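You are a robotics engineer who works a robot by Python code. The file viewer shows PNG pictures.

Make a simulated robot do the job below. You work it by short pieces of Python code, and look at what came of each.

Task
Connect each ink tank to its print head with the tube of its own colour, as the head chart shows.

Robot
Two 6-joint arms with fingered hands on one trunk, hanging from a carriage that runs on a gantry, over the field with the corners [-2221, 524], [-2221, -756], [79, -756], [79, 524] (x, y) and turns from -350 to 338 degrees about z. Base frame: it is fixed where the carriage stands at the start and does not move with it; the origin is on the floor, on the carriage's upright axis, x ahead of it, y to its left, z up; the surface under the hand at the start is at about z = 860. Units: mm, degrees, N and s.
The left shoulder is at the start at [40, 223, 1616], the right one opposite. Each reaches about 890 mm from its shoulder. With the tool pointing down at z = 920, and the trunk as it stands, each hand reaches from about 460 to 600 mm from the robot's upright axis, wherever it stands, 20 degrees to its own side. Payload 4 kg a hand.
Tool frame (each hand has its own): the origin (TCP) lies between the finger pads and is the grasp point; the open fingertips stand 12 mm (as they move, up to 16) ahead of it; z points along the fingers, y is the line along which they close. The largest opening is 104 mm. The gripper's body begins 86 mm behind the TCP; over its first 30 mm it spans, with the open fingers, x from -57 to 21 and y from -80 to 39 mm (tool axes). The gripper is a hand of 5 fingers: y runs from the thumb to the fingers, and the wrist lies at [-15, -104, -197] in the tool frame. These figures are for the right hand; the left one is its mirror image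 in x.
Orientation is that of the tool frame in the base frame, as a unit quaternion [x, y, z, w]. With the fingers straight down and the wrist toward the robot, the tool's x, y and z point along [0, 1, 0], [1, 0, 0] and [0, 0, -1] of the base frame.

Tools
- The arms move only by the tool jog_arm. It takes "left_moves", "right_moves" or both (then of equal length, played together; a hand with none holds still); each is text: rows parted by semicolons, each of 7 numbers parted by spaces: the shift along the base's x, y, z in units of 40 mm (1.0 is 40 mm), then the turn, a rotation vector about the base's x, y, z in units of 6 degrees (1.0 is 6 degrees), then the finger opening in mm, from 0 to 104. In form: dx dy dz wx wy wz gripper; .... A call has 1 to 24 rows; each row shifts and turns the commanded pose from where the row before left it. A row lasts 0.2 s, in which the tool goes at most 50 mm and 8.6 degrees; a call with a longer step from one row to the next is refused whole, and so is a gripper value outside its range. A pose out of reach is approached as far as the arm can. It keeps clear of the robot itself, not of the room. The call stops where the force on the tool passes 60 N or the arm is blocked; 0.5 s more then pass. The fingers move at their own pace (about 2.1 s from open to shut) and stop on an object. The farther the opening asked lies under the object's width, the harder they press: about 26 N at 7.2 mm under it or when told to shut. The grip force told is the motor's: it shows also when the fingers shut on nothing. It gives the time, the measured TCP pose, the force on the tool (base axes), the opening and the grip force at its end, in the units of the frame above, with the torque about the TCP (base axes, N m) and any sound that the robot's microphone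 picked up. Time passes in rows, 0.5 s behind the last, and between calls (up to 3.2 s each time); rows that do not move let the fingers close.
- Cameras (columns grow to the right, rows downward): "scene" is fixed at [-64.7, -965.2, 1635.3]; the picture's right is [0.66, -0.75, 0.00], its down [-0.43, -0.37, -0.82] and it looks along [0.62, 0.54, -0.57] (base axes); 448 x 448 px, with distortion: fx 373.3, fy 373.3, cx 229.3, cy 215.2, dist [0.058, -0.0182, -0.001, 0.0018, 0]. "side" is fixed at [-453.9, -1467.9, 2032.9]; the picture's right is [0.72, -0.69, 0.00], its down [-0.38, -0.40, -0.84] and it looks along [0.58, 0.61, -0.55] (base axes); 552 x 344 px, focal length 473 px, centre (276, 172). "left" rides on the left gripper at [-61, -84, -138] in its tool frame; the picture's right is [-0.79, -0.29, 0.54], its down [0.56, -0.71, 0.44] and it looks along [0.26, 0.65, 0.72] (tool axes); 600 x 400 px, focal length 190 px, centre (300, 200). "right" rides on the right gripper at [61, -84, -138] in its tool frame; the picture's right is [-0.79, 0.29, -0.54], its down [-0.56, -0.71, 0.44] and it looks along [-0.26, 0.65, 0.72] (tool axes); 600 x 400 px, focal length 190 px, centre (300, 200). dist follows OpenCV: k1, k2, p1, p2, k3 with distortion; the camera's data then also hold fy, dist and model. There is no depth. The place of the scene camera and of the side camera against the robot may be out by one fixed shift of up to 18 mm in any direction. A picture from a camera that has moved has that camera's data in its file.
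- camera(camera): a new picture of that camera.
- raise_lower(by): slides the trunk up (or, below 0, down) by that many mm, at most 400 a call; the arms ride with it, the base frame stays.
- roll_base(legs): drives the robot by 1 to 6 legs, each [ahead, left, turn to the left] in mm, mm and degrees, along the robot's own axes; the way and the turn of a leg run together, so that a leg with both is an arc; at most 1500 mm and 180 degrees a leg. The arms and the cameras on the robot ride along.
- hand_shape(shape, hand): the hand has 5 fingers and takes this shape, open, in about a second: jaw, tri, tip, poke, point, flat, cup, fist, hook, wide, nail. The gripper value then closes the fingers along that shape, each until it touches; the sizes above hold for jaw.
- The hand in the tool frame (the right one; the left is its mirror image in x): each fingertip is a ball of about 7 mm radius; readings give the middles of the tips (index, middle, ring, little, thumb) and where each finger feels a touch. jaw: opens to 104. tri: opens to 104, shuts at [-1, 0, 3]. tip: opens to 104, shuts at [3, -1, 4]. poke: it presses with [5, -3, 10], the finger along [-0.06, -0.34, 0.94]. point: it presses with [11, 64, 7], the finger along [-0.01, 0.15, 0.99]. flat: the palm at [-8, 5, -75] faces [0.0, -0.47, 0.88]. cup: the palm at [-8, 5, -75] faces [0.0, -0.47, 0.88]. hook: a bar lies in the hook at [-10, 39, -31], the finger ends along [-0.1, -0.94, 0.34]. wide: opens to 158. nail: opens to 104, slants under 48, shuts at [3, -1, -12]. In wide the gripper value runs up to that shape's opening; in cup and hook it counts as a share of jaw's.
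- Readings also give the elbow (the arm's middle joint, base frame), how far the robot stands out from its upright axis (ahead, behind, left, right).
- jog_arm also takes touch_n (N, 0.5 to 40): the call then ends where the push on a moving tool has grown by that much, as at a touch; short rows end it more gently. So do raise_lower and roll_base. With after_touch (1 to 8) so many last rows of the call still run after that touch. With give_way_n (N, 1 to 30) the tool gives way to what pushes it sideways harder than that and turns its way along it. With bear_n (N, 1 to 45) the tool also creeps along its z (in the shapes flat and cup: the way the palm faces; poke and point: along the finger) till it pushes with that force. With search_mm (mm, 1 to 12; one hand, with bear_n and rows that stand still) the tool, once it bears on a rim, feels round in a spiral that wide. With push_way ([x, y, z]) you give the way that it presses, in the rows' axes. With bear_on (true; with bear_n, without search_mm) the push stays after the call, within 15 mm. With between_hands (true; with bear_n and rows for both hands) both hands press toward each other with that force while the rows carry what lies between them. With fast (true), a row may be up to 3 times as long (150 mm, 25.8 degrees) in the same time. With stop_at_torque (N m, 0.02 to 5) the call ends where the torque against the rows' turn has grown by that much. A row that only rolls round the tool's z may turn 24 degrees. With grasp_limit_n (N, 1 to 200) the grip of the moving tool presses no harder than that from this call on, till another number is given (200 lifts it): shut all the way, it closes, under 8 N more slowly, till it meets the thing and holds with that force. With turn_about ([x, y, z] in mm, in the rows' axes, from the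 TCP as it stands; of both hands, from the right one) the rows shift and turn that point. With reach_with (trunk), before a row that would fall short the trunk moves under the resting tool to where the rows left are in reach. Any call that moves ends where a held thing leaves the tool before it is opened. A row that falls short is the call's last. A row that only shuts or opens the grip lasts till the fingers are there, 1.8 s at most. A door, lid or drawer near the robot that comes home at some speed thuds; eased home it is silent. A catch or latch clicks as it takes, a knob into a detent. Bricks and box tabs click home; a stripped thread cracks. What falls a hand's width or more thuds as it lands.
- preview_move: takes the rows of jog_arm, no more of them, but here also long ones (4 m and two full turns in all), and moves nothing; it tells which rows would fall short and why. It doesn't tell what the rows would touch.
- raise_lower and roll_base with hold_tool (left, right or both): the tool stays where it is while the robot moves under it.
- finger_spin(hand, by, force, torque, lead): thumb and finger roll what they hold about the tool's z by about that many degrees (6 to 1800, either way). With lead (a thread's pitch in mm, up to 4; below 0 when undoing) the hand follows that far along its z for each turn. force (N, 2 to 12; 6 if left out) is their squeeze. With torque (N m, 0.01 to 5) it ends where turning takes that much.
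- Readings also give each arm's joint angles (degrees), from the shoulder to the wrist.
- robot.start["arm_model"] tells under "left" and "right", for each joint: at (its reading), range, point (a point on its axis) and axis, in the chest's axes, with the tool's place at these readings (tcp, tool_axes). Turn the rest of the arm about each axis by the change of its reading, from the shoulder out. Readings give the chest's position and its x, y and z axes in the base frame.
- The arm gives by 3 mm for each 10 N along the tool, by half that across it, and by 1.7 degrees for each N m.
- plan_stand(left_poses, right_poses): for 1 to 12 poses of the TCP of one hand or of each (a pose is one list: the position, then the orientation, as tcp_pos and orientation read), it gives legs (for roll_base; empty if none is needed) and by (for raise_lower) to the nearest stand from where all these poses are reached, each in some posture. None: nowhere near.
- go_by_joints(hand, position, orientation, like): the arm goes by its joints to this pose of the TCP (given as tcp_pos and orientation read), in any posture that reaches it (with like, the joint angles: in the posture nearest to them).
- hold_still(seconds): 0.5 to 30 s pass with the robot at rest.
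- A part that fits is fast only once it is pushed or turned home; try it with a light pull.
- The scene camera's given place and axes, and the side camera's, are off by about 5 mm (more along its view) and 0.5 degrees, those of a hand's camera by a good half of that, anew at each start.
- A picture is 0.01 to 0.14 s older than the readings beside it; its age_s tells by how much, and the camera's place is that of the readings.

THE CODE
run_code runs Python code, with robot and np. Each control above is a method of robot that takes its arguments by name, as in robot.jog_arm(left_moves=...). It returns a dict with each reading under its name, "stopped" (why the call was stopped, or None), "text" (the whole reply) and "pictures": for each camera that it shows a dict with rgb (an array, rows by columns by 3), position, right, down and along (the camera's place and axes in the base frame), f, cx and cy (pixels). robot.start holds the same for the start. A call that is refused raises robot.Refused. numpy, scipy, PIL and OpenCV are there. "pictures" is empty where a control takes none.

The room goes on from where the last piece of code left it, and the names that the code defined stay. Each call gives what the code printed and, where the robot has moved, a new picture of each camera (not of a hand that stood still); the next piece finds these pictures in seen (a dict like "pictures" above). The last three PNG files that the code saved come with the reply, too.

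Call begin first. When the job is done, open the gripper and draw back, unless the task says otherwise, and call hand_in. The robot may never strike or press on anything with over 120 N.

Request:
begin()

```text
The code runs in /workdir/runs/start0.
clock: 0.0
left_tcp_pos: [592.3, 425.3, 1120.2]
left_orientation: [0.707, 0.707, 0.0, 0.0]
left_force: [-0.4, 0.0, -0.6]
left_torque: [-0.03, 0.02, 0.0]
left_grip_width: 103.7
left_grip_force: 0.2
left_shape: jaw
left_fingertips: [[-11.2, 58.1, 3.5], [10.1, 59.2, 3.4], [30.5, 60.1, 0.1], [54.9, 55.0, -18.1], [0.0, -59.2, 1.5]]
left_joint angles: [21.3, 19.4, 0.0, 72.9, 22.1, -58.2, -6.6]
left_elbow: [185.1, 341.0, 1325.1]
right_tcp_pos: [368.6, -475.8, 1173.2]
right_orientation: [0.707, 0.707, 0.0, 0.0]
right_force: [0.1, 1.0, -0.1]
right_torque: [-0.02, 0.04, 0.02]
right_grip_width: 103.4
right_grip_force: 0.0
right_shape: jaw
right_fingertips: [[10.6, 58.0, 3.4], [-10.4, 58.5, 2.7], [-30.8, 59.3, -0.3], [-54.8, 54.9, -17.4], [0.2, -59.3, 1.9]]
right_joint angles: [-44.6, 73.5, 0.0, 114.2, 17.6, -27.7, 57.7]
right_elbow: [-5.7, -554.2, 1524.2]
trunk travel left (down, up): [-789.0, 11.0]
robot x, y, heading: [-3.9, -0.9, -0.0]
stands out: [668.0, 94.0, 487.0, 627.0]
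chest position: [-0.0, -0.5, 1616.0]
chest axes: [[1.0, 0.0, 0.0], [0.0, 1.0, 0.0], [0.0, 0.0, 1.0]]
at 0 s; pictures: scene, right, left, side
```

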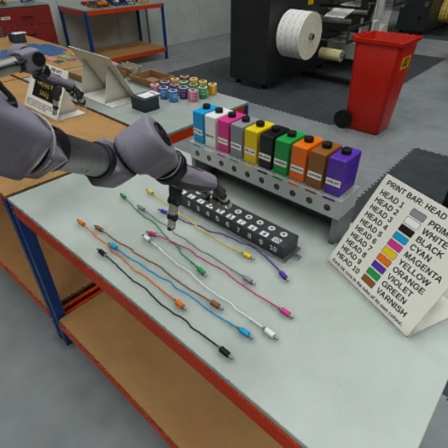

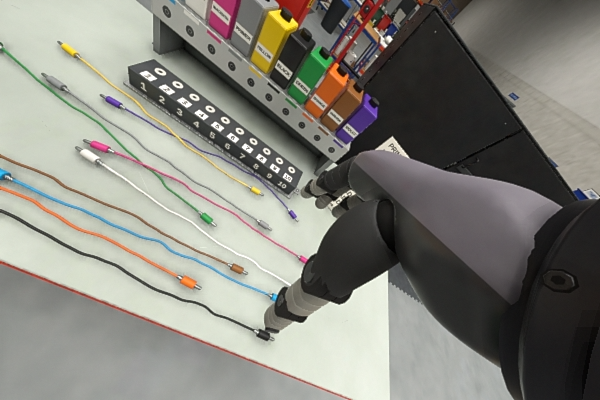

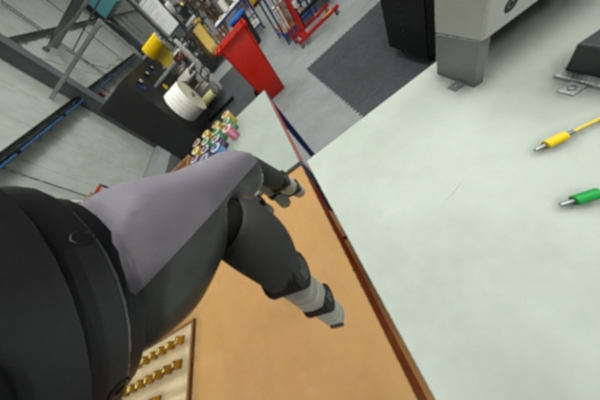

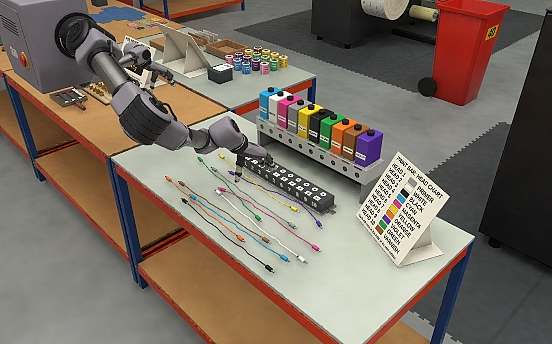

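```python
import cv2, numpy as np
from PIL import Image
print(robot.start.keys())
P=robot.start['pictures']
for k,v in P.items():
    print(k,{a:(b if a!='rgb' else b.shape) for a,b in v.items()})
def sv(img,name,box=None,s=3):
    if box is not None:
        img=img[box[1]:box[3],box[0]:box[2]]
    im=cv2.resize(np.ascontiguousarray(img),None,fx=s,fy=s,interpolation=cv2.INTER_CUBIC)
    Image.fromarray(im).save(name)
sv(P['scene']['rgb'],'a.png',(40,80,448,380),3)
sv(P['right']['rgb'],'b.png',(0,0,420,360),3)
sv(P['side']['rgb'],'c.png',(140,70,480,290),4)
print(robot.start['arm_model'])
```

```text
dict_keys(['stopped', 'text', 'clock', 'left_tcp_pos', 'left_orientation', 'left_force', 'left_torque', 'left_grip_width', 'left_grip_force', 'left_shape', 'left_fingertips', 'left_joint angles', 'left_elbow', 'right_tcp_pos', 'right_orientation', 'right_force', 'right_torque', 'right_grip_width', 'right_grip_force', 'right_shape', 'right_fingertips', 'right_joint angles', 'right_elbow', 'trunk travel left (down, up)', 'robot x, y, heading', 'stands out', 'chest position', 'chest axes', 'pictures', 'arm_model'])
scene {'position': array([ -64.7, -965.2, 1635.3]), 'right': array([ 0.657 , -0.7539,  0.    ]), 'down': array([-0.4294, -0.3741, -0.822 ]), 'along': array([ 0.6197,  0.54  , -0.5695]), 'f': 373.3, 'cx': 229.3, 'cy': 215.2, 'fy': 373.3, 'dist': array([ 0.058 , -0.0182, -0.001 ,  0.0018,  0.    ]), 'model': 'radial', 'age_s': 0.124, 'rgb': (448, 448, 3)}
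right {'position': array([ 285.2, -415.3, 1312.9]), 'right': array([ 0.2877, -0.7896,  0.542 ]), 'down': array([-0.7057, -0.5574, -0.4374]), 'along': array([ 0.6476, -0.2567, -0.7175]), 'f': 190.0, 'cx': 300.0, 'cy': 200.0, 'age_s': 0.116, 'rgb': (400, 600, 3)}
left {'position': array([ 508.3,  363.8, 1258.8]), 'right': array([-0.2888, -0.7889, -0.5424]), 'down': array([-0.7053,  0.5584, -0.4367]), 'along': array([ 0.6474,  0.2565, -0.7177]), 'f': 190.0, 'cx': 300.0, 'cy': 200.0, 'age_s': 0.098, 'rgb': (400, 600, 3)}
side {'position': array([ -453.9, -1467.9,  2032.9]), 'right': array([ 0.7243, -0.6895,  0.    ]), 'down': array([-0.3767, -0.3957, -0.8376]), 'along': array([ 0.5775,  0.6066, -0.5463]), 'f': 472.6, 'cx': 276.0, 'cy': 172.0, 'age_s': 0.111, 'rgb': (344, 552, 3)}
{'left': {'at': [21.27, 19.43, 0.0, 72.86, 22.14, -58.19, -6.62], 'range': [[-66.0, 170.0], [-23.0, 147.0], [0.0, 0.0], [2.0, 144.0], [-164.0, 164.0], [-115.0, 115.0], [-172.0, 172.0]], 'point': [[40.0, 152.4, 0.0], [40.0, 223.0, 0.0], [75.3, 257.3, -90.7], [185.9, 337.5, -291.4], [285.5, 356.8, -311.4], [487.9, 439.5, -297.4], [521.0, 439.5, -341.3]], 'axis': [[0.0, -1.0, 0.0], [0.9319, 0.0, 0.3627], [0.0, 0.0, 0.0], [0.1207, -0.943, -0.31], [-0.9913, -0.0981, -0.0875], [0.0921, -0.9933, 0.0696], [-0.6022, 0.0001, 0.7983]], 'slides': [False, False, False, False, False, False, False], 'tcp': [592.5, 424.5, -494.6], 'tool_axes': [[-0.0001, 1.0, -0.0002], [1.0, 0.0001, 0.0005], [0.0005, -0.0002, -1.0]]}, 'right': {'at': [-44.56, 73.54, 0.0, 114.18, 17.62, -27.7, 57.67], 'range': [[-66.0, 170.0], [-23.0, 147.0], [0.0, 0.0], [2.0, 144.0], [-164.0, 164.0], [-115.0, 115.0], [-172.0, 172.0]], 'point': [[40.0, -152.3, 0.0], [40.0, -223.0, 0.0], [19.5, -322.0, -20.8], [-6.8, -553.0, -90.7], [68.8, -540.7, -160.0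], [264.6, -491.6, -245.3], [297.8, -491.6, -289.2]], 'axis': [[0.0, -1.0, 0.0], [-0.7125, 0.0, 0.7017], [0.0, 0.0, 0.0], [0.6729, -0.2833, 0.6833], [0.7314, 0.3929, -0.5574], [0.6748, -0.5348, 0.5085], [0.6019, 0.0, -0.7986]], 'slides': [False, False, False, False, False, False, False], 'tcp': [369.1, -476.6, -442.5], 'tool_axes': [[0.0, 1.0, 0.0], [1.0, 0.0, 0.0001], [0.0001, 0.0, -1.0]]}}
at 0 s; pictures: a.png, b.png, c.png
```

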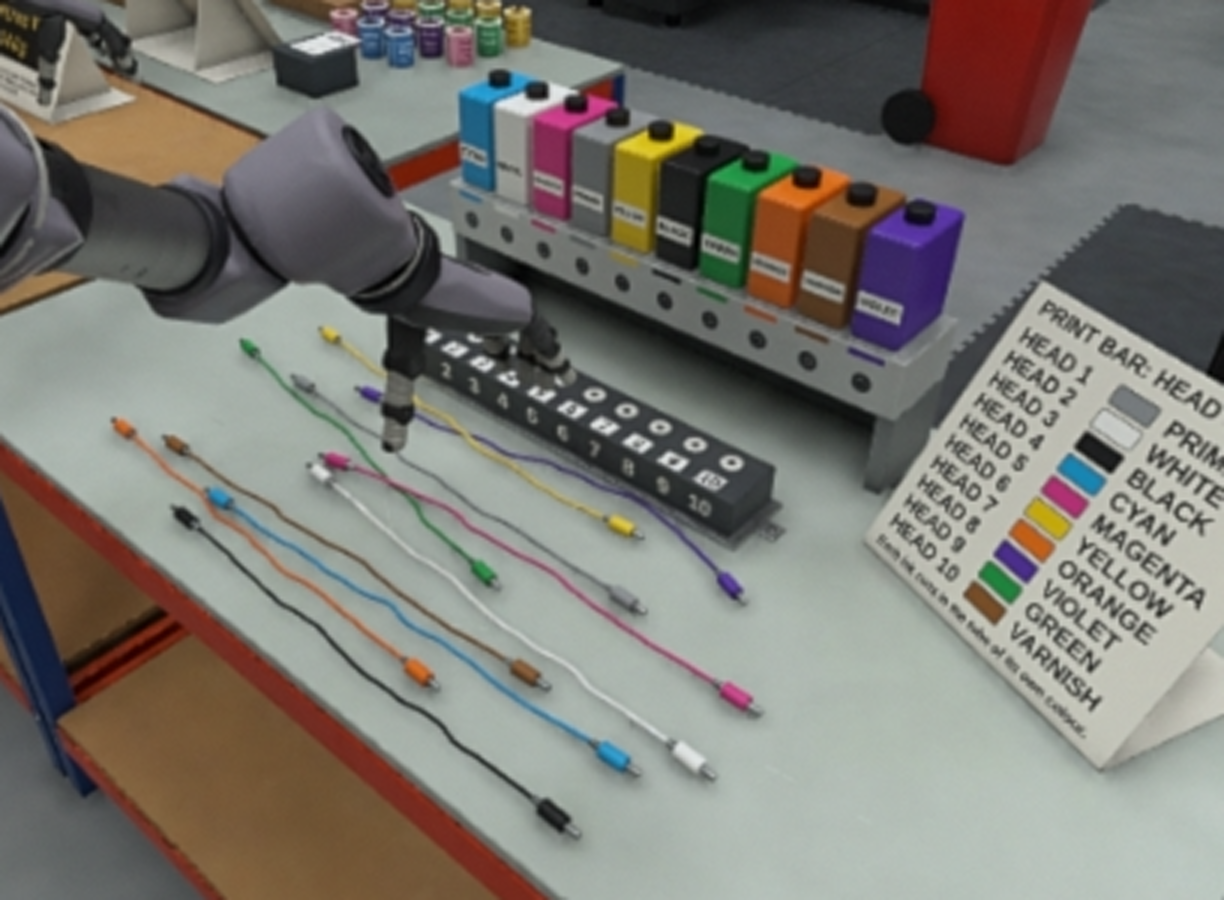

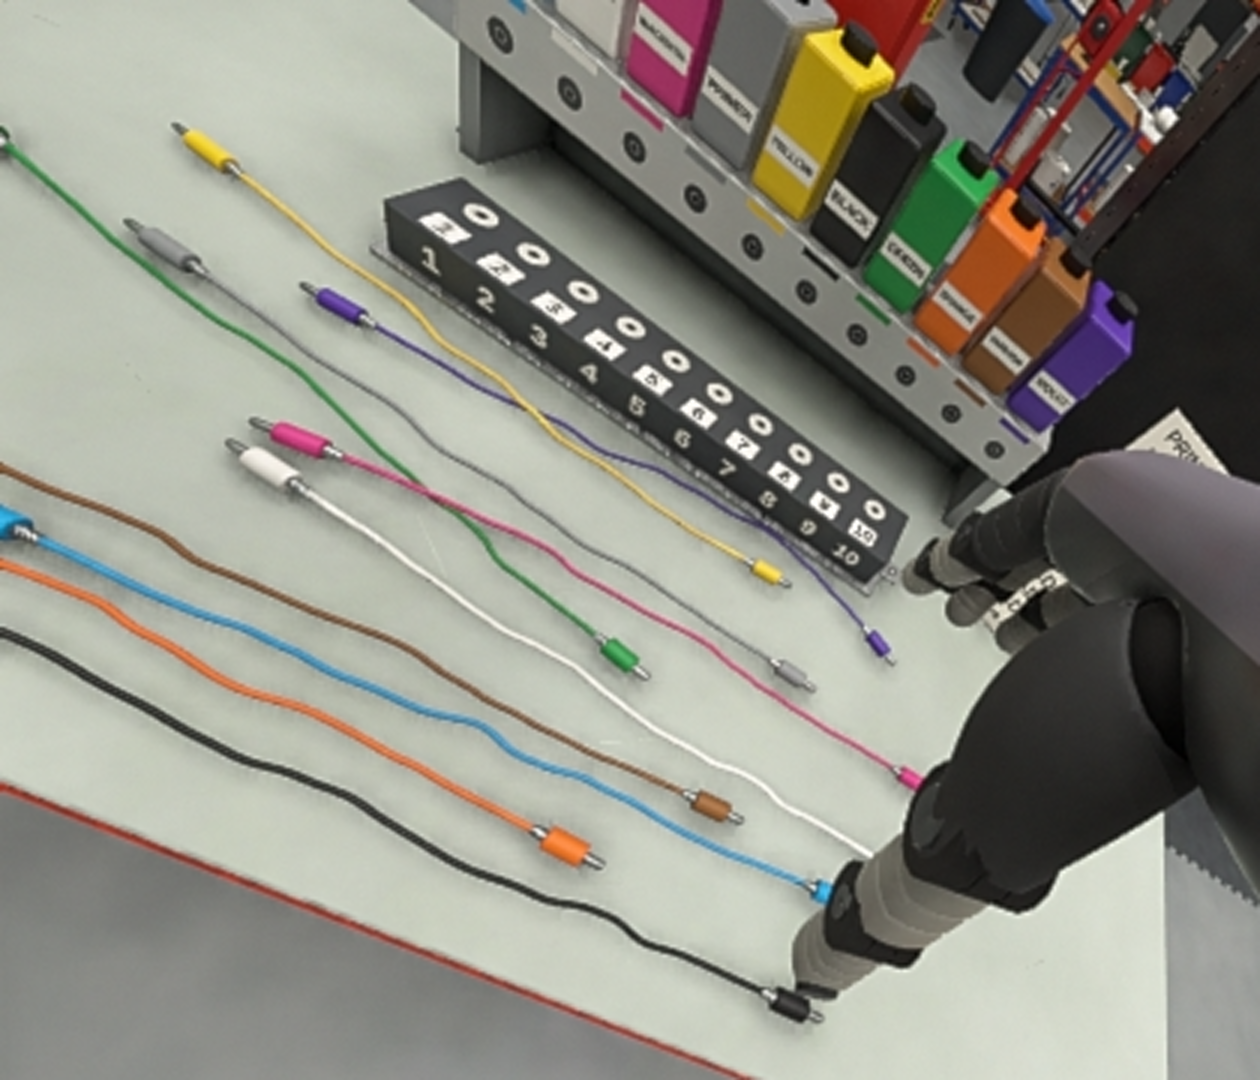

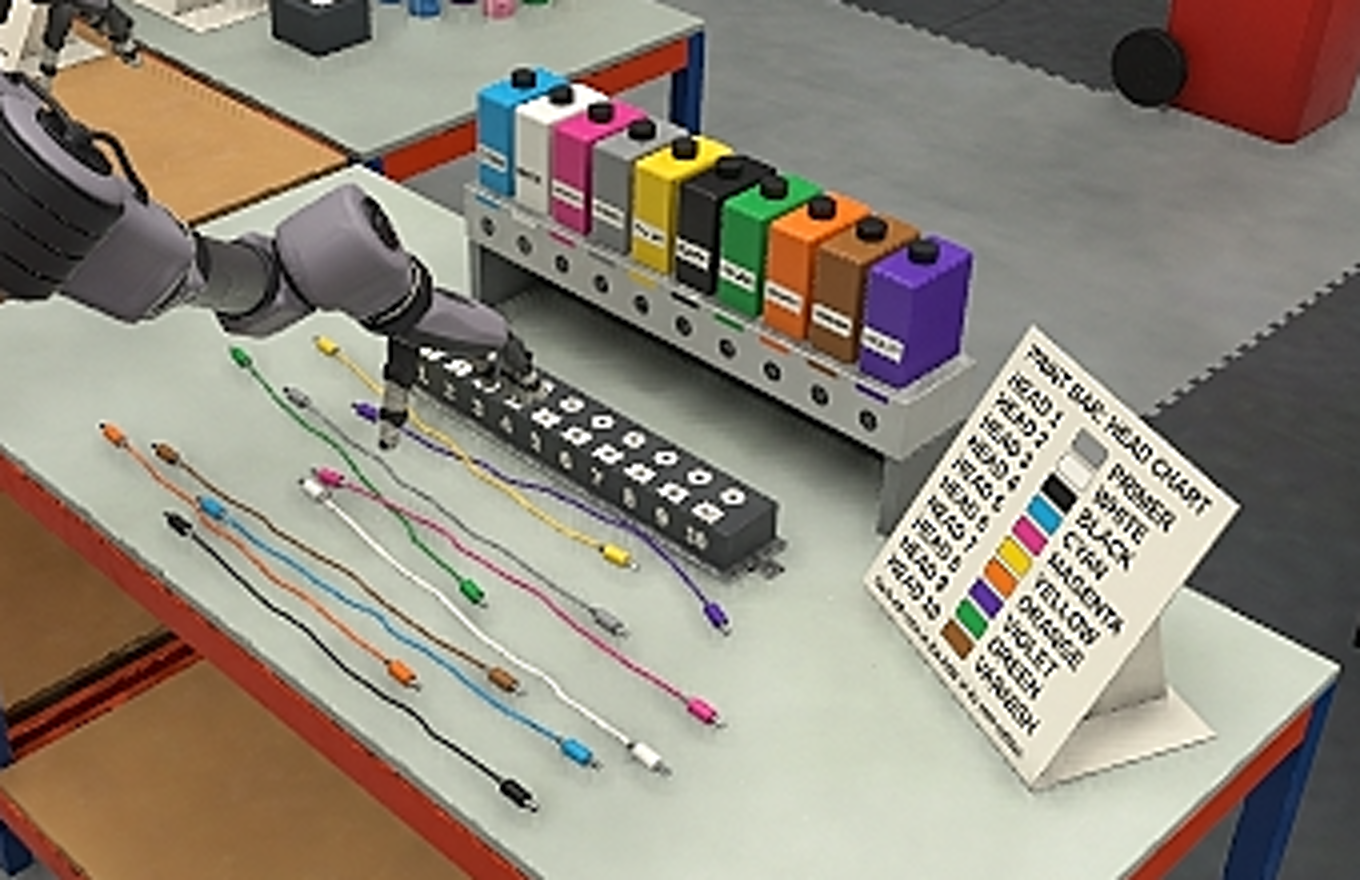

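```python
import time
from scipy.spatial.transform import Rotation as Rot
def ray(c,u,v):
    if 'dist' in c:
        K=np.array([[c['f'],0,c['cx']],[0,c.get('fy',c['f']),c['cy']],[0,0,1]])
        x,y=cv2.undistortPoints(np.array([[[u,v]]],float),K,np.array(c['dist']))[0,0]
    else:
        x,y=(u-c['cx'])/c['f'],(v-c['cy'])/c['f']
    d=x*np.array(c['right'])+y*np.array(c['down'])+np.array(c['along'])
    return np.array(c['position'],float),d/np.linalg.norm(d)
def proj(c,p):
    q=np.array(p,float)-c['position']
    X=np.array([q@c['right'],q@c['down'],q@c['along']])
    if 'dist' in c:
        K=np.array([[c['f'],0,c['cx']],[0,c.get('fy',c['f']),c['cy']],[0,0,1]])
        return cv2.projectPoints(X[None],np.zeros(3),np.zeros(3),K,np.array(c['dist']))[0][0,0]
    return np.array([c['cx']+c['f']*X[0]/X[2],c['cy']+c['f']*X[1]/X[2]])
def onplane(c,u,v,val,ax=2):
    o,d=ray(c,u,v); return o+d*(val-o[ax])/d[ax]
def tri(obs):
    A=np.zeros((3,3));b=np.zeros(3);R=[]
    for c,u,v in obs:
        o,d=ray(c,u,v);M=np.eye(3)-np.outer(d,d);A+=M;b+=M@o;R.append((o,M))
    p=np.linalg.solve(A,b)
    return p,[round(float(np.linalg.norm(M@(p-o))),1) for o,M in R]
np.set_printoptions(precision=1,suppress=True,linewidth=160)
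S=P['scene'];R_=P['right'];D=P['side']
def sc(u,v):return (S,40+(u+.5)/3-.5,80+(v+.5)/3-.5)
def rc(u,v):return (R_,(u+.5)/3-.5,(v+.5)/3-.5)
def dc(u,v):return (D,140+(u+.5)/4-.5,70+(v+.5)/4-.5)
print('tank1',tri([sc(471,219),rc(500,35),dc(487,226)]))
print('tank10',tri([sc(861,383),rc(995,450),dc(868,419)]))
print('head10',tri([sc(731,462),rc(875,510),dc(733,495)]))
print('head6',tri([sc(594,395),rc(718,393),dc(571,404)]))
pl={'yellow':((329,335),(621,525)),'violet':((370,395),(729,585)),'green':((249,348),(484,573)),'gray':((303,383),(625,599)),'magenta':((335,460),(737,696)),'white':((320,472),(689,757)),'brown':((176,445),(524,671)),'cyan':((218,497),(614,756)),'orange':((123,427),(418,672)),'black':((186,517),(554,815))}
print('yellow',tri([sc(329,335),rc(207,150),dc(326,346)]),tri([sc(621,525),rc(767,573),dc(616,555)]))
print('black',tri([sc(554,815),rc(791,1003),dc(516,793)]))
for k,(a,b) in pl.items():
    A=onplane(*sc(*a),867);B=onplane(*sc(*b),867)
    print(k,A,B,np.linalg.norm(A-B))
```

```text
tank1 (array([871.9,  23.1, 986.8]), [9.0, 13.4, 4.7])
tank10 (array([ 843.8, -563.4, 1002. ]), [4.5, 11.8, 7.5])
head10 (array([ 727.5, -491.8,  931.5]), [5.1, 12.4, 7.3])
head6 (array([ 685.6, -322.3,  969.5]), [18.7, 13.3, 16.6])
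yellow (array([562.7, -57.4, 988.9]), [5.7, 8.4, 2.7]) (array([ 614.2, -439.8,  890.8]), [5.3, 11.3, 6.2])
black (array([ 326.4, -606.6,  885.8]), [2.2, 6.2, 4.1])
yellow [688.  112.1 867. ] [ 643.3 -420.4  867. ] 534.3146077977876
violet [630.4 -37.2 867. ] [ 643.2 -555.7  867. ] 518.6799596098723
green [599. 164. 867.] [ 497.7 -363.5  867. ] 537.0949226152006
gray [593.4  45.5 867. ] [ 561.2 -491.4  867. ] 537.8325707652518
magenta [ 518.7 -107.6  867. ] [ 532.8 -639.3  867. ] 531.8584239967513
white [ 493.8 -112.3  867. ] [ 452.9 -645.6  867. ] 534.8554583943985
brown [418.2  50.9 867. ] [ 430.9 -479.8  867. ] 530.8780948816812
cyan [394.7 -64.5 867. ] [ 412.8 -598.4  867. ] 534.2211547834635
orange [397.9 127.7 867. ] [ 367.8 -408.9  867. ] 537.4572319730014
black [353.6 -67.4 867. ] [ 338.5 -598.   867. ] 530.838387783376
at 0 s; pictures: none, as the robot has not moved
```

```python
AM=robot.start['arm_model']
ST=dict(robot.start)
def upd(r):
    for k,v in r.items():
        if k not in('pictures',): ST[k]=v
    return r
def fk(h,q,pts=False):
    m=AM[h];T=np.eye(4);out=[]
    for i in range(7):
        p=np.array(m['point'][i]);out.append(T[:3,:3]@p+T[:3,3])
        if i==2: continue
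        a=np.array(m['axis'][i]);a=a/np.linalg.norm(a)
        Rm=Rot.from_rotvec(a*np.radians(q[i]-m['at'][i])).as_matrix()
        Ti=np.eye(4);Ti[:3,:3]=Rm;Ti[:3,3]=p-Rm@p
        T=T@Ti
    pos=T[:3,:3]@np.array(m['tcp'])+T[:3,3];Rt=T[:3,:3]@np.array(m['tool_axes']).T
    return (pos,Rt,out) if pts else (pos,Rt)
from scipy.optimize import least_squares
idx=[0,1,3,4,5,6]
def ik(h,pos,Rt,chest=None,q0=None,heading=0):
    if chest is None:
        chest=np.array(ST['chest position']);C=np.array(ST['chest axes']).T
    else: C=Rot.from_euler('z',heading,degrees=True).as_matrix()
    pc=C.T@(np.array(pos)-chest);Rc=C.T@Rt
    rg=np.array(AM[h]['range'])[idx]
    if q0 is None:q0=ST[h+'_joint angles']
    def f(x):
        q=np.zeros(7);q[idx]=x;p,Rm=fk(h,q)
        return np.r_[p-pc,200*Rot.from_matrix(Rm@Rc.T).as_rotvec()]
    x0=np.clip(np.array(q0,float)[idx],rg[:,0]+.1,rg[:,1]-.1)
    s=least_squares(f,x0,bounds=(rg[:,0],rg[:,1]),max_nfev=60)
    q=np.zeros(7);q[idx]=s.x
    return q,np.linalg.norm(s.fun)
def pose(h): return np.array(ST[h+'_tcp_pos'],float),Rot.from_quat(ST[h+'_orientation']).as_matrix()
for sh in ['tri','tip','nail']:
    r=upd(robot.hand_shape(shape=sh,hand='right'))
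    print(sh,r['right_grip_width'],r['right_fingertips'])
    r=upd(robot.jog_arm(right_moves='0 0 0 0 0 0 34'))
    print(sh,r['right_grip_width'],r['right_fingertips'])
    r=upd(robot.jog_arm(right_moves='0 0 0 0 0 0 16'))
    print(sh,r['right_grip_width'],r['right_fingertips'])
    globals()['pic_'+sh]=r['pictures']
    sv(np.hstack([cv2.resize(r['pictures']['right']['rgb'][100:350,200:500],None,fx=2,fy=2,interpolation=cv2.INTER_CUBIC),cv2.resize(r['pictures']['scene']['rgb'][130:230,130:250],None,fx=5,fy=5,interpolation=cv2.INTER_CUBIC)]),sh+'.png',None,1)
print(r['text'])
```

```text
tri 103.6 [[10.6, 58.0, 3.4], [-10.4, 58.5, 2.7], [-25.4, -7.1, -51.5], [-41.9, -9.9, -55.6], [0.2, -59.3, 1.9]]
tri 35.1 [[8.1, 23.5, 4.2], [-10.4, 24.3, 3.7], [-25.7, -6.5, -54.6], [-42.3, -10.1, -62.0], [0.0, -24.9, 3.1]]
tri 14.6 [[7.3, 15.7, 3.9], [-9.7, 13.5, 3.9], [-25.7, -6.5, -54.6], [-42.3, -10.1, -62.0], [-0.4, -14.3, 3.1]]
Traceback (most recent call last):
  File "code3", line 44, in <module>
    sv(np.hstack([cv2.resize(r['pictures']['right']['rgb'][100:350,200:500],None,fx=2,fy=2,interpolation=cv2.INTER_CUBIC),cv2.resize(r['pictures']['scene']['rgb'][130:230,130:250],None,fx=5,fy=5,interpolation=cv2.INTER_CUBIC)]),sh+'.png',None,1)
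                             ~~~~~~~~~~~~~^^^^^^^^^
KeyError: 'right'
at 5 s; pictures: scene, right, side
```

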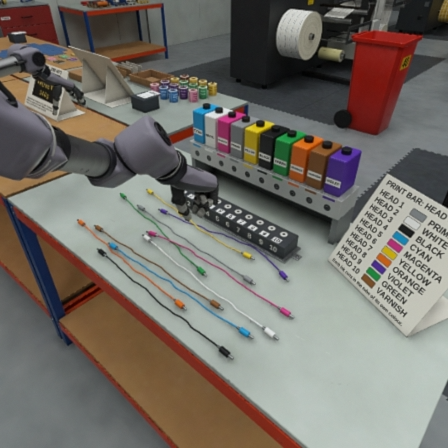

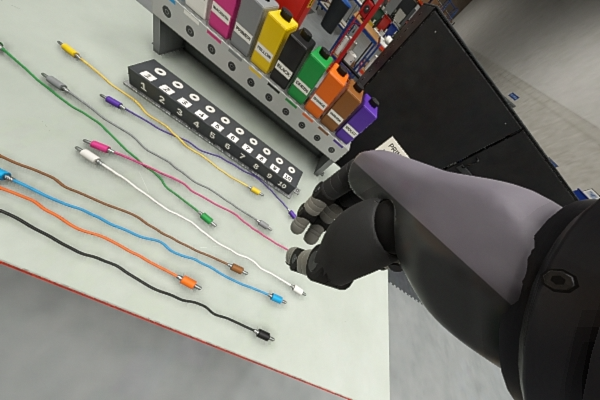

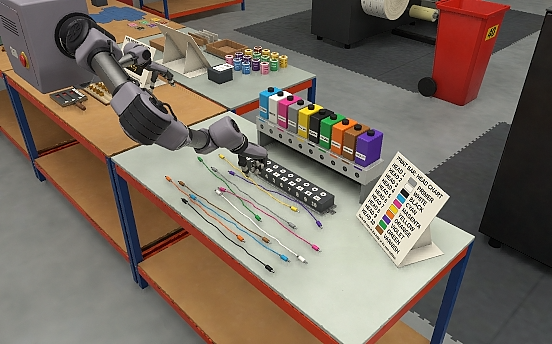

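```python
print(r['text'])
def cam(n):
    r=robot.camera(camera=n); return r['pictures'][n]
for sh in ['nail','tip']:
    r=upd(robot.hand_shape(shape=sh,hand='right'))
    print(sh,r['right_grip_width'],r['right_fingertips'])
    r=upd(robot.jog_arm(right_moves='0 0 0 0 0 0 34'))
    print(sh,r['right_grip_width'],r['right_fingertips'])
    r=upd(robot.jog_arm(right_moves='0 0 0 0 0 0 16'))
    print(sh,r['right_grip_width'],r['right_fingertips'])
    a=cam('right');b=cam('scene')
    sv(np.hstack([cv2.resize(a['rgb'][100:350,200:500],None,fx=2,fy=2,interpolation=cv2.INTER_CUBIC),cv2.resize(b['rgb'][130:230,130:250],None,fx=5,fy=5,interpolation=cv2.INTER_CUBIC)]),sh+'.png',None,1)
```

```text
clock: 4.6
left_tcp_pos: [592.2, 425.3, 1120.2]
left_orientation: [0.707, 0.707, 0.0, 0.0]
left_force: [-0.2, 0.7, -0.2]
left_mean force: [0.14, 0.01, 0.16]
left_torque: [-0.04, 0.04, 0.03]
left_grip_width: 103.7
left_grip_force: 0.1
left_shape: jaw
left_fingertips: [[-11.2, 58.1, 3.5], [10.1, 59.2, 3.4], [30.5, 60.1, 0.1], [54.9, 55.0, -18.1], [0.0, -59.2, 1.5]]
left_joint angles: [21.3, 19.4, 0.0, 72.9, 22.1, -58.2, -6.6]
left_elbow: [185.1, 341.0, 1325.1]
right_tcp_pos: [368.6, -475.8, 1173.2]
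right_orientation: [0.707, 0.707, 0.0, 0.0]
right_force: [-0.3, 0.1, 1.2]
right_mean force: [0.13, -0.14, 0.0]
right_torque: [0.03, 0.01, 0.0]
right_grip_width: 14.6
right_grip_force: 0.0
right_shape: tri
right_fingertips: [[7.3, 15.7, 3.9], [-9.7, 13.5, 3.9], [-25.7, -6.5, -54.6], [-42.3, -10.1, -62.0], [-0.4, -14.3, 3.1]]
right_joint angles: [-44.6, 73.5, 0.0, 114.2, 17.6, -27.7, 57.7]
right_elbow: [-5.7, -554.2, 1524.2]
right joints allow a turn about the tool's z of: [110.0, -60.0]
trunk travel left (down, up): [-789.0, 11.0]
robot x, y, heading: [-3.9, -0.9, -0.0]
stands out: [668.0, 94.0, 487.0, 627.0]
chest position: [-0.0, -0.5, 1616.0]
chest axes: [[1.0, 0.0, 0.0], [0.0, 1.0, 0.0], [0.0, 0.0, 1.0]]
nail 100.1 [[10.4, 56.8, 2.6], [-10.2, -5.2, -43.4], [-25.7, -6.5, -54.6], [-42.3, -10.1, -62.0], [0.0, -59.2, 2.0]]
nail 33.0 [[8.0, 23.9, -12.1], [-10.0, -4.2, -47.8], [-25.7, -6.5, -54.6], [-42.3, -10.1, -62.0], [1.1, -24.4, -13.1]]
nail 15.4 [[6.3, 13.2, -12.5], [-9.5, -3.6, -47.5], [-25.7, -6.5, -54.6], [-42.3, -10.1, -62.0], [-0.6, -15.3, -12.5]]
tip 98.8 [[10.8, 56.6, 4.4], [-9.5, -3.6, -47.5], [-25.7, -6.5, -54.6], [-42.3, -10.1, -62.0], [0.2, -58.4, 1.8]]
tip 32.6 [[8.1, 22.6, 3.7], [-9.5, -3.6, -47.5], [-25.7, -6.5, -54.6], [-40.9, -9.8, -61.1], [0.0, -24.8, 2.7]]
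tip 13.6 [[7.6, 11.6, 5.1], [-9.5, -3.6, -47.5], [-26.3, -6.7, -56.2], [-42.5, -10.1, -61.2], [-0.5, -12.5, 3.2]]
at 13 s; pictures: scene, side, nail.png, tip.png
```

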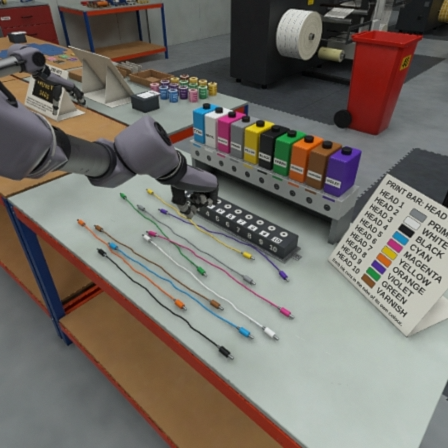

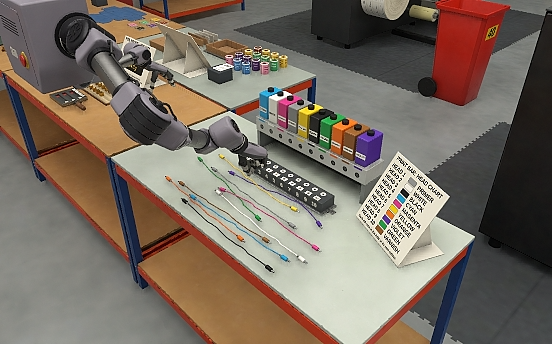

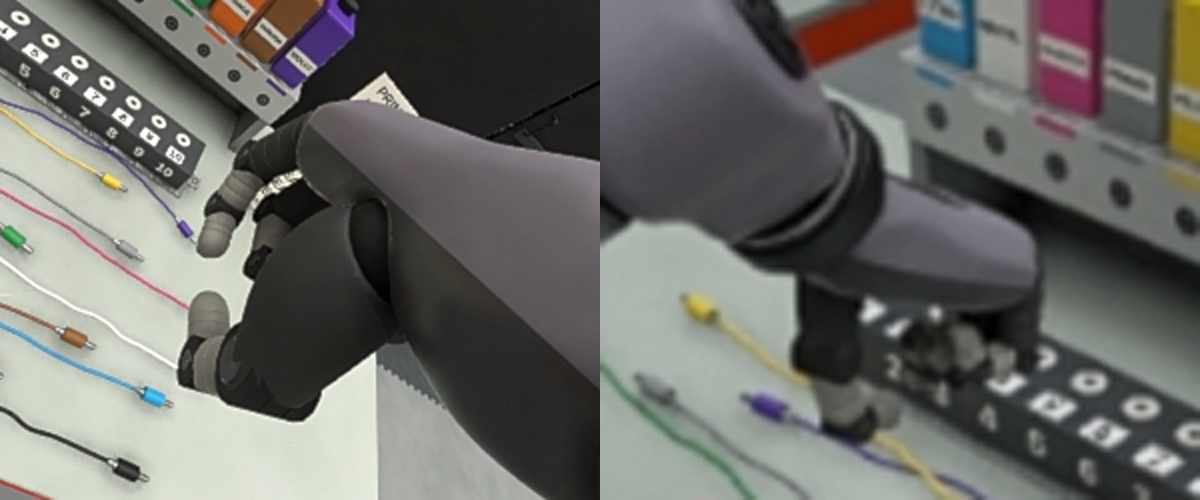

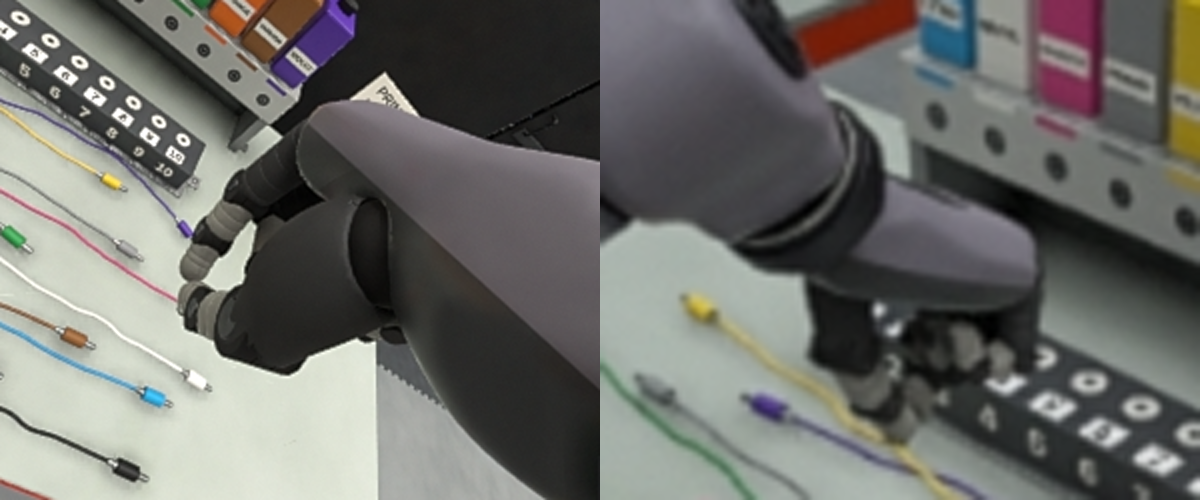

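```python
GR={'left':104.,'right':16.}
def rows(h,pos=None,Rt=None,grip=None,step=40.,ang=7.,n=None,start=None):
    p0,R0=pose(h) if start is None else start
    dp=np.zeros(3) if pos is None else np.array(pos,float)-p0
    rv=np.zeros(3) if Rt is None else np.degrees(Rot.from_matrix(Rt@R0.T).as_rotvec())
    if n is None: n=max(1,int(np.ceil(max(np.linalg.norm(dp)/step,np.linalg.norm(rv)/ang))))
    g=GR[h] if grip is None else grip
    return [list(dp/n/40)+list(rv/n/6)+[g] for _ in range(n)]
def txt(rs): return '; '.join(' '.join('%.4f'%x for x in r) for r in rs)
def jog(h,rs,**kw):
    r=None
    for i in range(0,len(rs),24):
        r=upd(robot.jog_arm(**{h+'_moves':txt(rs[i:i+24])},**kw))
        GR[h]=rs[min(i+23,len(rs)-1)][6]
        if r['stopped']: print('STOPPED',r['stopped']);break
    return r
def err(h,pos,Rt):
    p,Rm=pose(h)
    return np.linalg.norm(p-pos),np.degrees(np.linalg.norm(Rot.from_matrix(Rt@Rm.T).as_rotvec()))
def mv(h,pos=None,Rt=None,grip=None,step=40.,ang=7.,**kw):
    p0,R0=pose(h)
    if pos is None:pos=p0
    if Rt is None:Rt=R0
    r=jog(h,rows(h,pos,Rt,grip,step,ang),**kw)
    e=err(h,np.array(pos,float),Rt)
    if e[0]>3 or e[1]>2: print('mv off by',np.round(e,1),pose(h)[0])
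    return r
def prev(h,pos,Rt):
    return robot.preview_move(**{h+'_moves':txt(rows(h,pos,Rt,step=100,ang=15))})['text']
R0=np.array([[0,1,0],[1,0,0],[0,0,-1.]]).T
def rot(ax,a): return Rot.from_euler(ax,a,degrees=True).as_matrix()
for dz in [0,-150,-250,-350]:
    ch=np.array([75,-100,1616+dz])
    for nm,p,Rt in [('pick near',(340,-400,866),R0),('pick far',(690,-400,866),R0),('view',(650,-400,1100),rot('y',-20)@R0),('tank',(840,-400,990),rot('y',-40)@rot('z',-90)@R0),('tank2',(840,-400,990),rot('y',20)@rot('z',90)@R0)]:
        q,e=ik('right',p,Rt,ch,q0=[20,20,0,70,0,-30,0]);print(dz,nm,q,round(e,1))
```

```text
0 pick near [-21.1   3.6   0.   71.9   8.  -13.9  -4.7] 0.0
0 pick far [ 35.9   3.3   0.   12.1  34.9  -6.8 -34.6] 69.2
0 view [  5.1   4.2   0.   85.5   4.7 -33.6  -0.6] 0.0
0 tank [ 43.6  -0.1   0.    2.  -84.4 -28.3 172. ] 96.3
0 tank2 [ 53.3   5.8   0.   16.8  35.6 -57.9 -99.9] 191.6
-150 pick near [-35.3   6.4   0.  110.5   3.2 -38.1   3.6] 0.0
-150 pick far [ 26.9   2.9   0.   48.2   4.7 -38.2  -3.2] 0.0
-150 view [  8.4   6.2   0.  109.1   4.7 -60.4   2.3] 0.0
-150 tank [ 53.9  -3.4   0.    2.  -72.  -40.6 156.9] 17.3
-150 tank2 [ 63.8   7.5   0.   17.1  35.  -73.9 -94.2] 144.6
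-250 pick near [-39.9  10.4   0.  130.5   2.9 -53.4   8.4] 0.0
-250 pick far [ 22.9   3.6   0.   73.2   4.1 -59.1  -1.2] 0.0
-250 view [ 17.    7.6   0.  118.4   5.9 -78.2   3.7] 0.0
-250 tank [ 48.6  -6.1   0.   32.1 -54.6 -56.8 128.9] 0.0
-250 tank2 [ 71.3   8.3   0.   17.2  35.1 -83.9 -90.1] 124.9
-350 pick near [-42.4  23.6   0.  144.    5.2 -62.2  21.4] 20.4
-350 pick far [ 25.5   4.4   0.   87.7   4.4 -76.2  -0.2] 0.0
-350 view [ 30.1   8.3   0.  122.5   7.5 -95.3   4.5] 0.0
-350 tank [ 50.1  -7.4   0.   48.7 -48.4 -69.  113.7] 0.0
-350 tank2 [ 78.9   9.    0.   17.5  35.5 -92.7 -85.7] 114.0
at 13 s; pictures: none, as the robot has not moved
```

```python
r=mv('left',(450,400,1330),R0)
r=mv('right',(480,-350,1330),R0)
r=upd(robot.raise_lower(by=-200));print(r['stopped'])
r=upd(robot.roll_base(legs=[[75,0,0]]));print(r['text'])
```

```text
mv off by [3.8 0. ] [ 448.7  398.2 1333.1]
None
clock: 21.0
left_tcp_pos: [524.6, 397.3, 1132.0]
left_orientation: [0.707, 0.707, 0.0, 0.0]
left_force: [-0.5, -0.4, -0.1]
left_torque: [-0.02, 0.02, -0.01]
left_grip_width: 103.5
left_grip_force: 0.1
left_shape: jaw
left_fingertips: [[-11.2, 58.1, 3.5], [10.1, 59.2, 3.4], [30.5, 60.1, 0.1], [54.9, 55.0, -18.1], [0.0, -59.2, 1.5]]
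left_joint angles: [-4.4, 57.8, 0.0, 131.2, 40.7, -76.4, 35.0]
left_elbow: [130.3, 514.0, 1231.8]
right_tcp_pos: [555.5, -353.0, 1130.6]
right_orientation: [0.707, 0.707, 0.0, 0.0]
right_force: [-0.5, 1.2, 1.3]
right_torque: [0.01, -0.01, 0.01]
right_grip_width: 15.2
right_grip_force: 0.2
right_shape: tip
right_fingertips: [[6.9, 13.7, 3.8], [-9.5, -3.6, -47.5], [-26.0, -7.4, -54.7], [-42.5, -10.1, -61.2], [-0.5, -16.1, 2.3]]
right_joint angles: [11.5, 27.6, 0.0, 126.9, 25.0, -97.8, 16.3]
right_elbow: [205.4, -380.6, 1122.8]
trunk travel left (down, up): [-590.0, 210.0]
robot x, y, heading: [75.7, 1.4, 0.3]
stands out: [524.0, 94.0, 596.0, 454.0]
chest position: [74.8, -0.7, 1415.6]
chest axes: [[1.0, 0.0, 0.0003], [0.0, 1.0, 0.0], [-0.0003, 0.0, 1.0]]
at 21 s; pictures: scene, right, left, side
```

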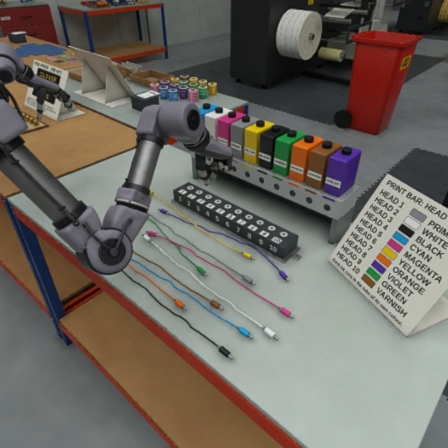

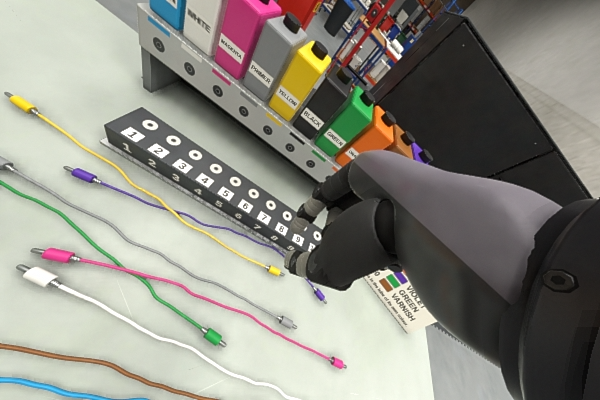

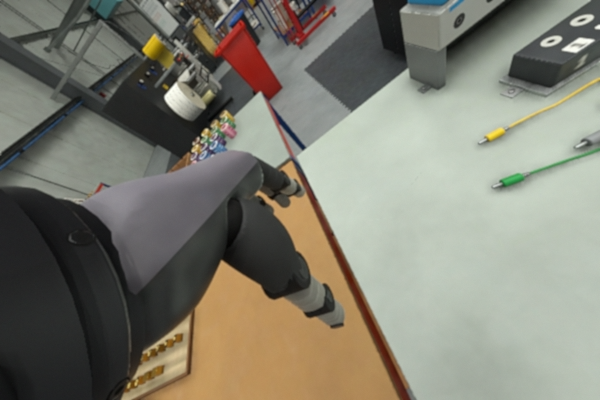

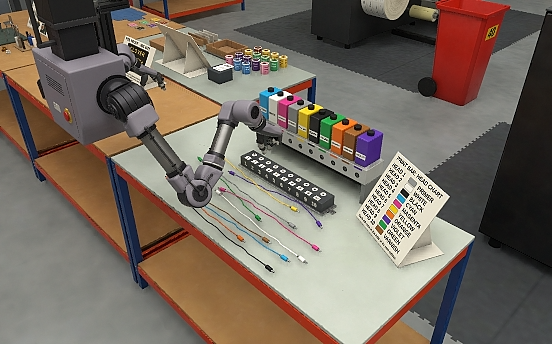

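```python
V=[]
def snap(h='right'):
    r=robot.camera(camera=h);c=dict(r['pictures'][h]);c['pose']=pose(h);c['hand']=h;V.append(c);return c
plan=[((700,-230,1030),R0),((700,-400,1030),R0),((700,-540,1030),R0),
      ((720,-450,1040),rot('z',-60)@rot('x',25)@R0),((720,-280,1040),rot('z',-60)@rot('x',25)@R0),((720,-130,1040),rot('z',-60)@rot('x',25)@R0)]
q=None
for p,Rt in plan:
    q,e=ik('right',p,Rt,q0=q);print(q,round(e,1))
```

```text
[ 27.8  -6.    0.   86.5  -6.1 -77.3   0.4] 0.0
[ 29.   17.9   0.   81.8  18.5 -74.3  -2.6] 0.0
[ 36.8  31.7   0.   62.   35.  -66.3 -15.6] 0.0
[ 26.6  16.9   0.   78.9  -4.5 -67.   66.5] 0.0
[ 25.3  -6.1   0.   83.3 -28.2 -71.   69.3] 0.0
[ 27.  -23.    0.   74.4 -45.5 -67.9  76.2] 12.1
at 21 s; pictures: none, as the robot has not moved
```

```python
plan[-1]=((720,-170,1040),rot('z',-60)@rot('x',25)@R0)
for p,Rt in plan:
    mv('right',p,Rt);c=snap()
    pp,Rm=c['pose'];print(pp,Rm.T@(c['position']-pp),np.round(Rm.T@c['along'],4).tolist(),np.round(Rm.T@c['right'],4).tolist())
def mont(cs,name,box=(0,0,400,400),s=2,cols=3):
    ims=[cv2.resize(c['rgb'][box[1]:box[3],box[0]:box[2]],None,fx=s,fy=s,interpolation=cv2.INTER_CUBIC) for c in cs]
    while len(ims)%cols: ims.append(ims[0]*0)
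    Image.fromarray(np.vstack([np.hstack(ims[i:i+cols]) for i in range(0,len(ims),cols)])).save(name)
mont(V[0:2],'a.png',cols=2);mont(V[2:4],'b.png',cols=2);mont(V[4:6],'c.png',cols=2)
```

```text
[ 701.4 -230.2 1029.3] [  61.8  -83.1 -137.9] [-0.2579, 0.6483, 0.7163] [-0.7877, 0.2882, -0.5444]
mv off by [3.5 0.2] [ 697.5 -400.4 1027.6]
[ 697.5 -400.4 1027.6] [  62.6  -83.  -138.2] [-0.2573, 0.6474, 0.7174] [-0.7873, 0.2902, -0.5442]
[ 701.4 -539.2 1029.8] [  60.9  -84.5 -140. ] [-0.2565, 0.6464, 0.7186] [-0.7884, 0.29, -0.5423]
[ 719.3 -450.1 1042.5] [  62.1  -84.5 -137.3] [-0.2569, 0.6478, 0.7172] [-0.7891, 0.2877, -0.5426]
[ 718.8 -279.7 1040.8] [  63.  -85. -138.] [-0.2589, 0.6468, 0.7173] [-0.7871, 0.2892, -0.5448]
mv off by [51.3  0.4] [ 720.7 -221.3 1040.1]
[ 720.7 -221.3 1040.1] [  62.2  -83.1 -136.2] [-0.2584, 0.6449, 0.7192] [-0.7906, 0.2865, -0.5411]
at 30 s; pictures: scene, right, side, a.png, b.png, c.png
```

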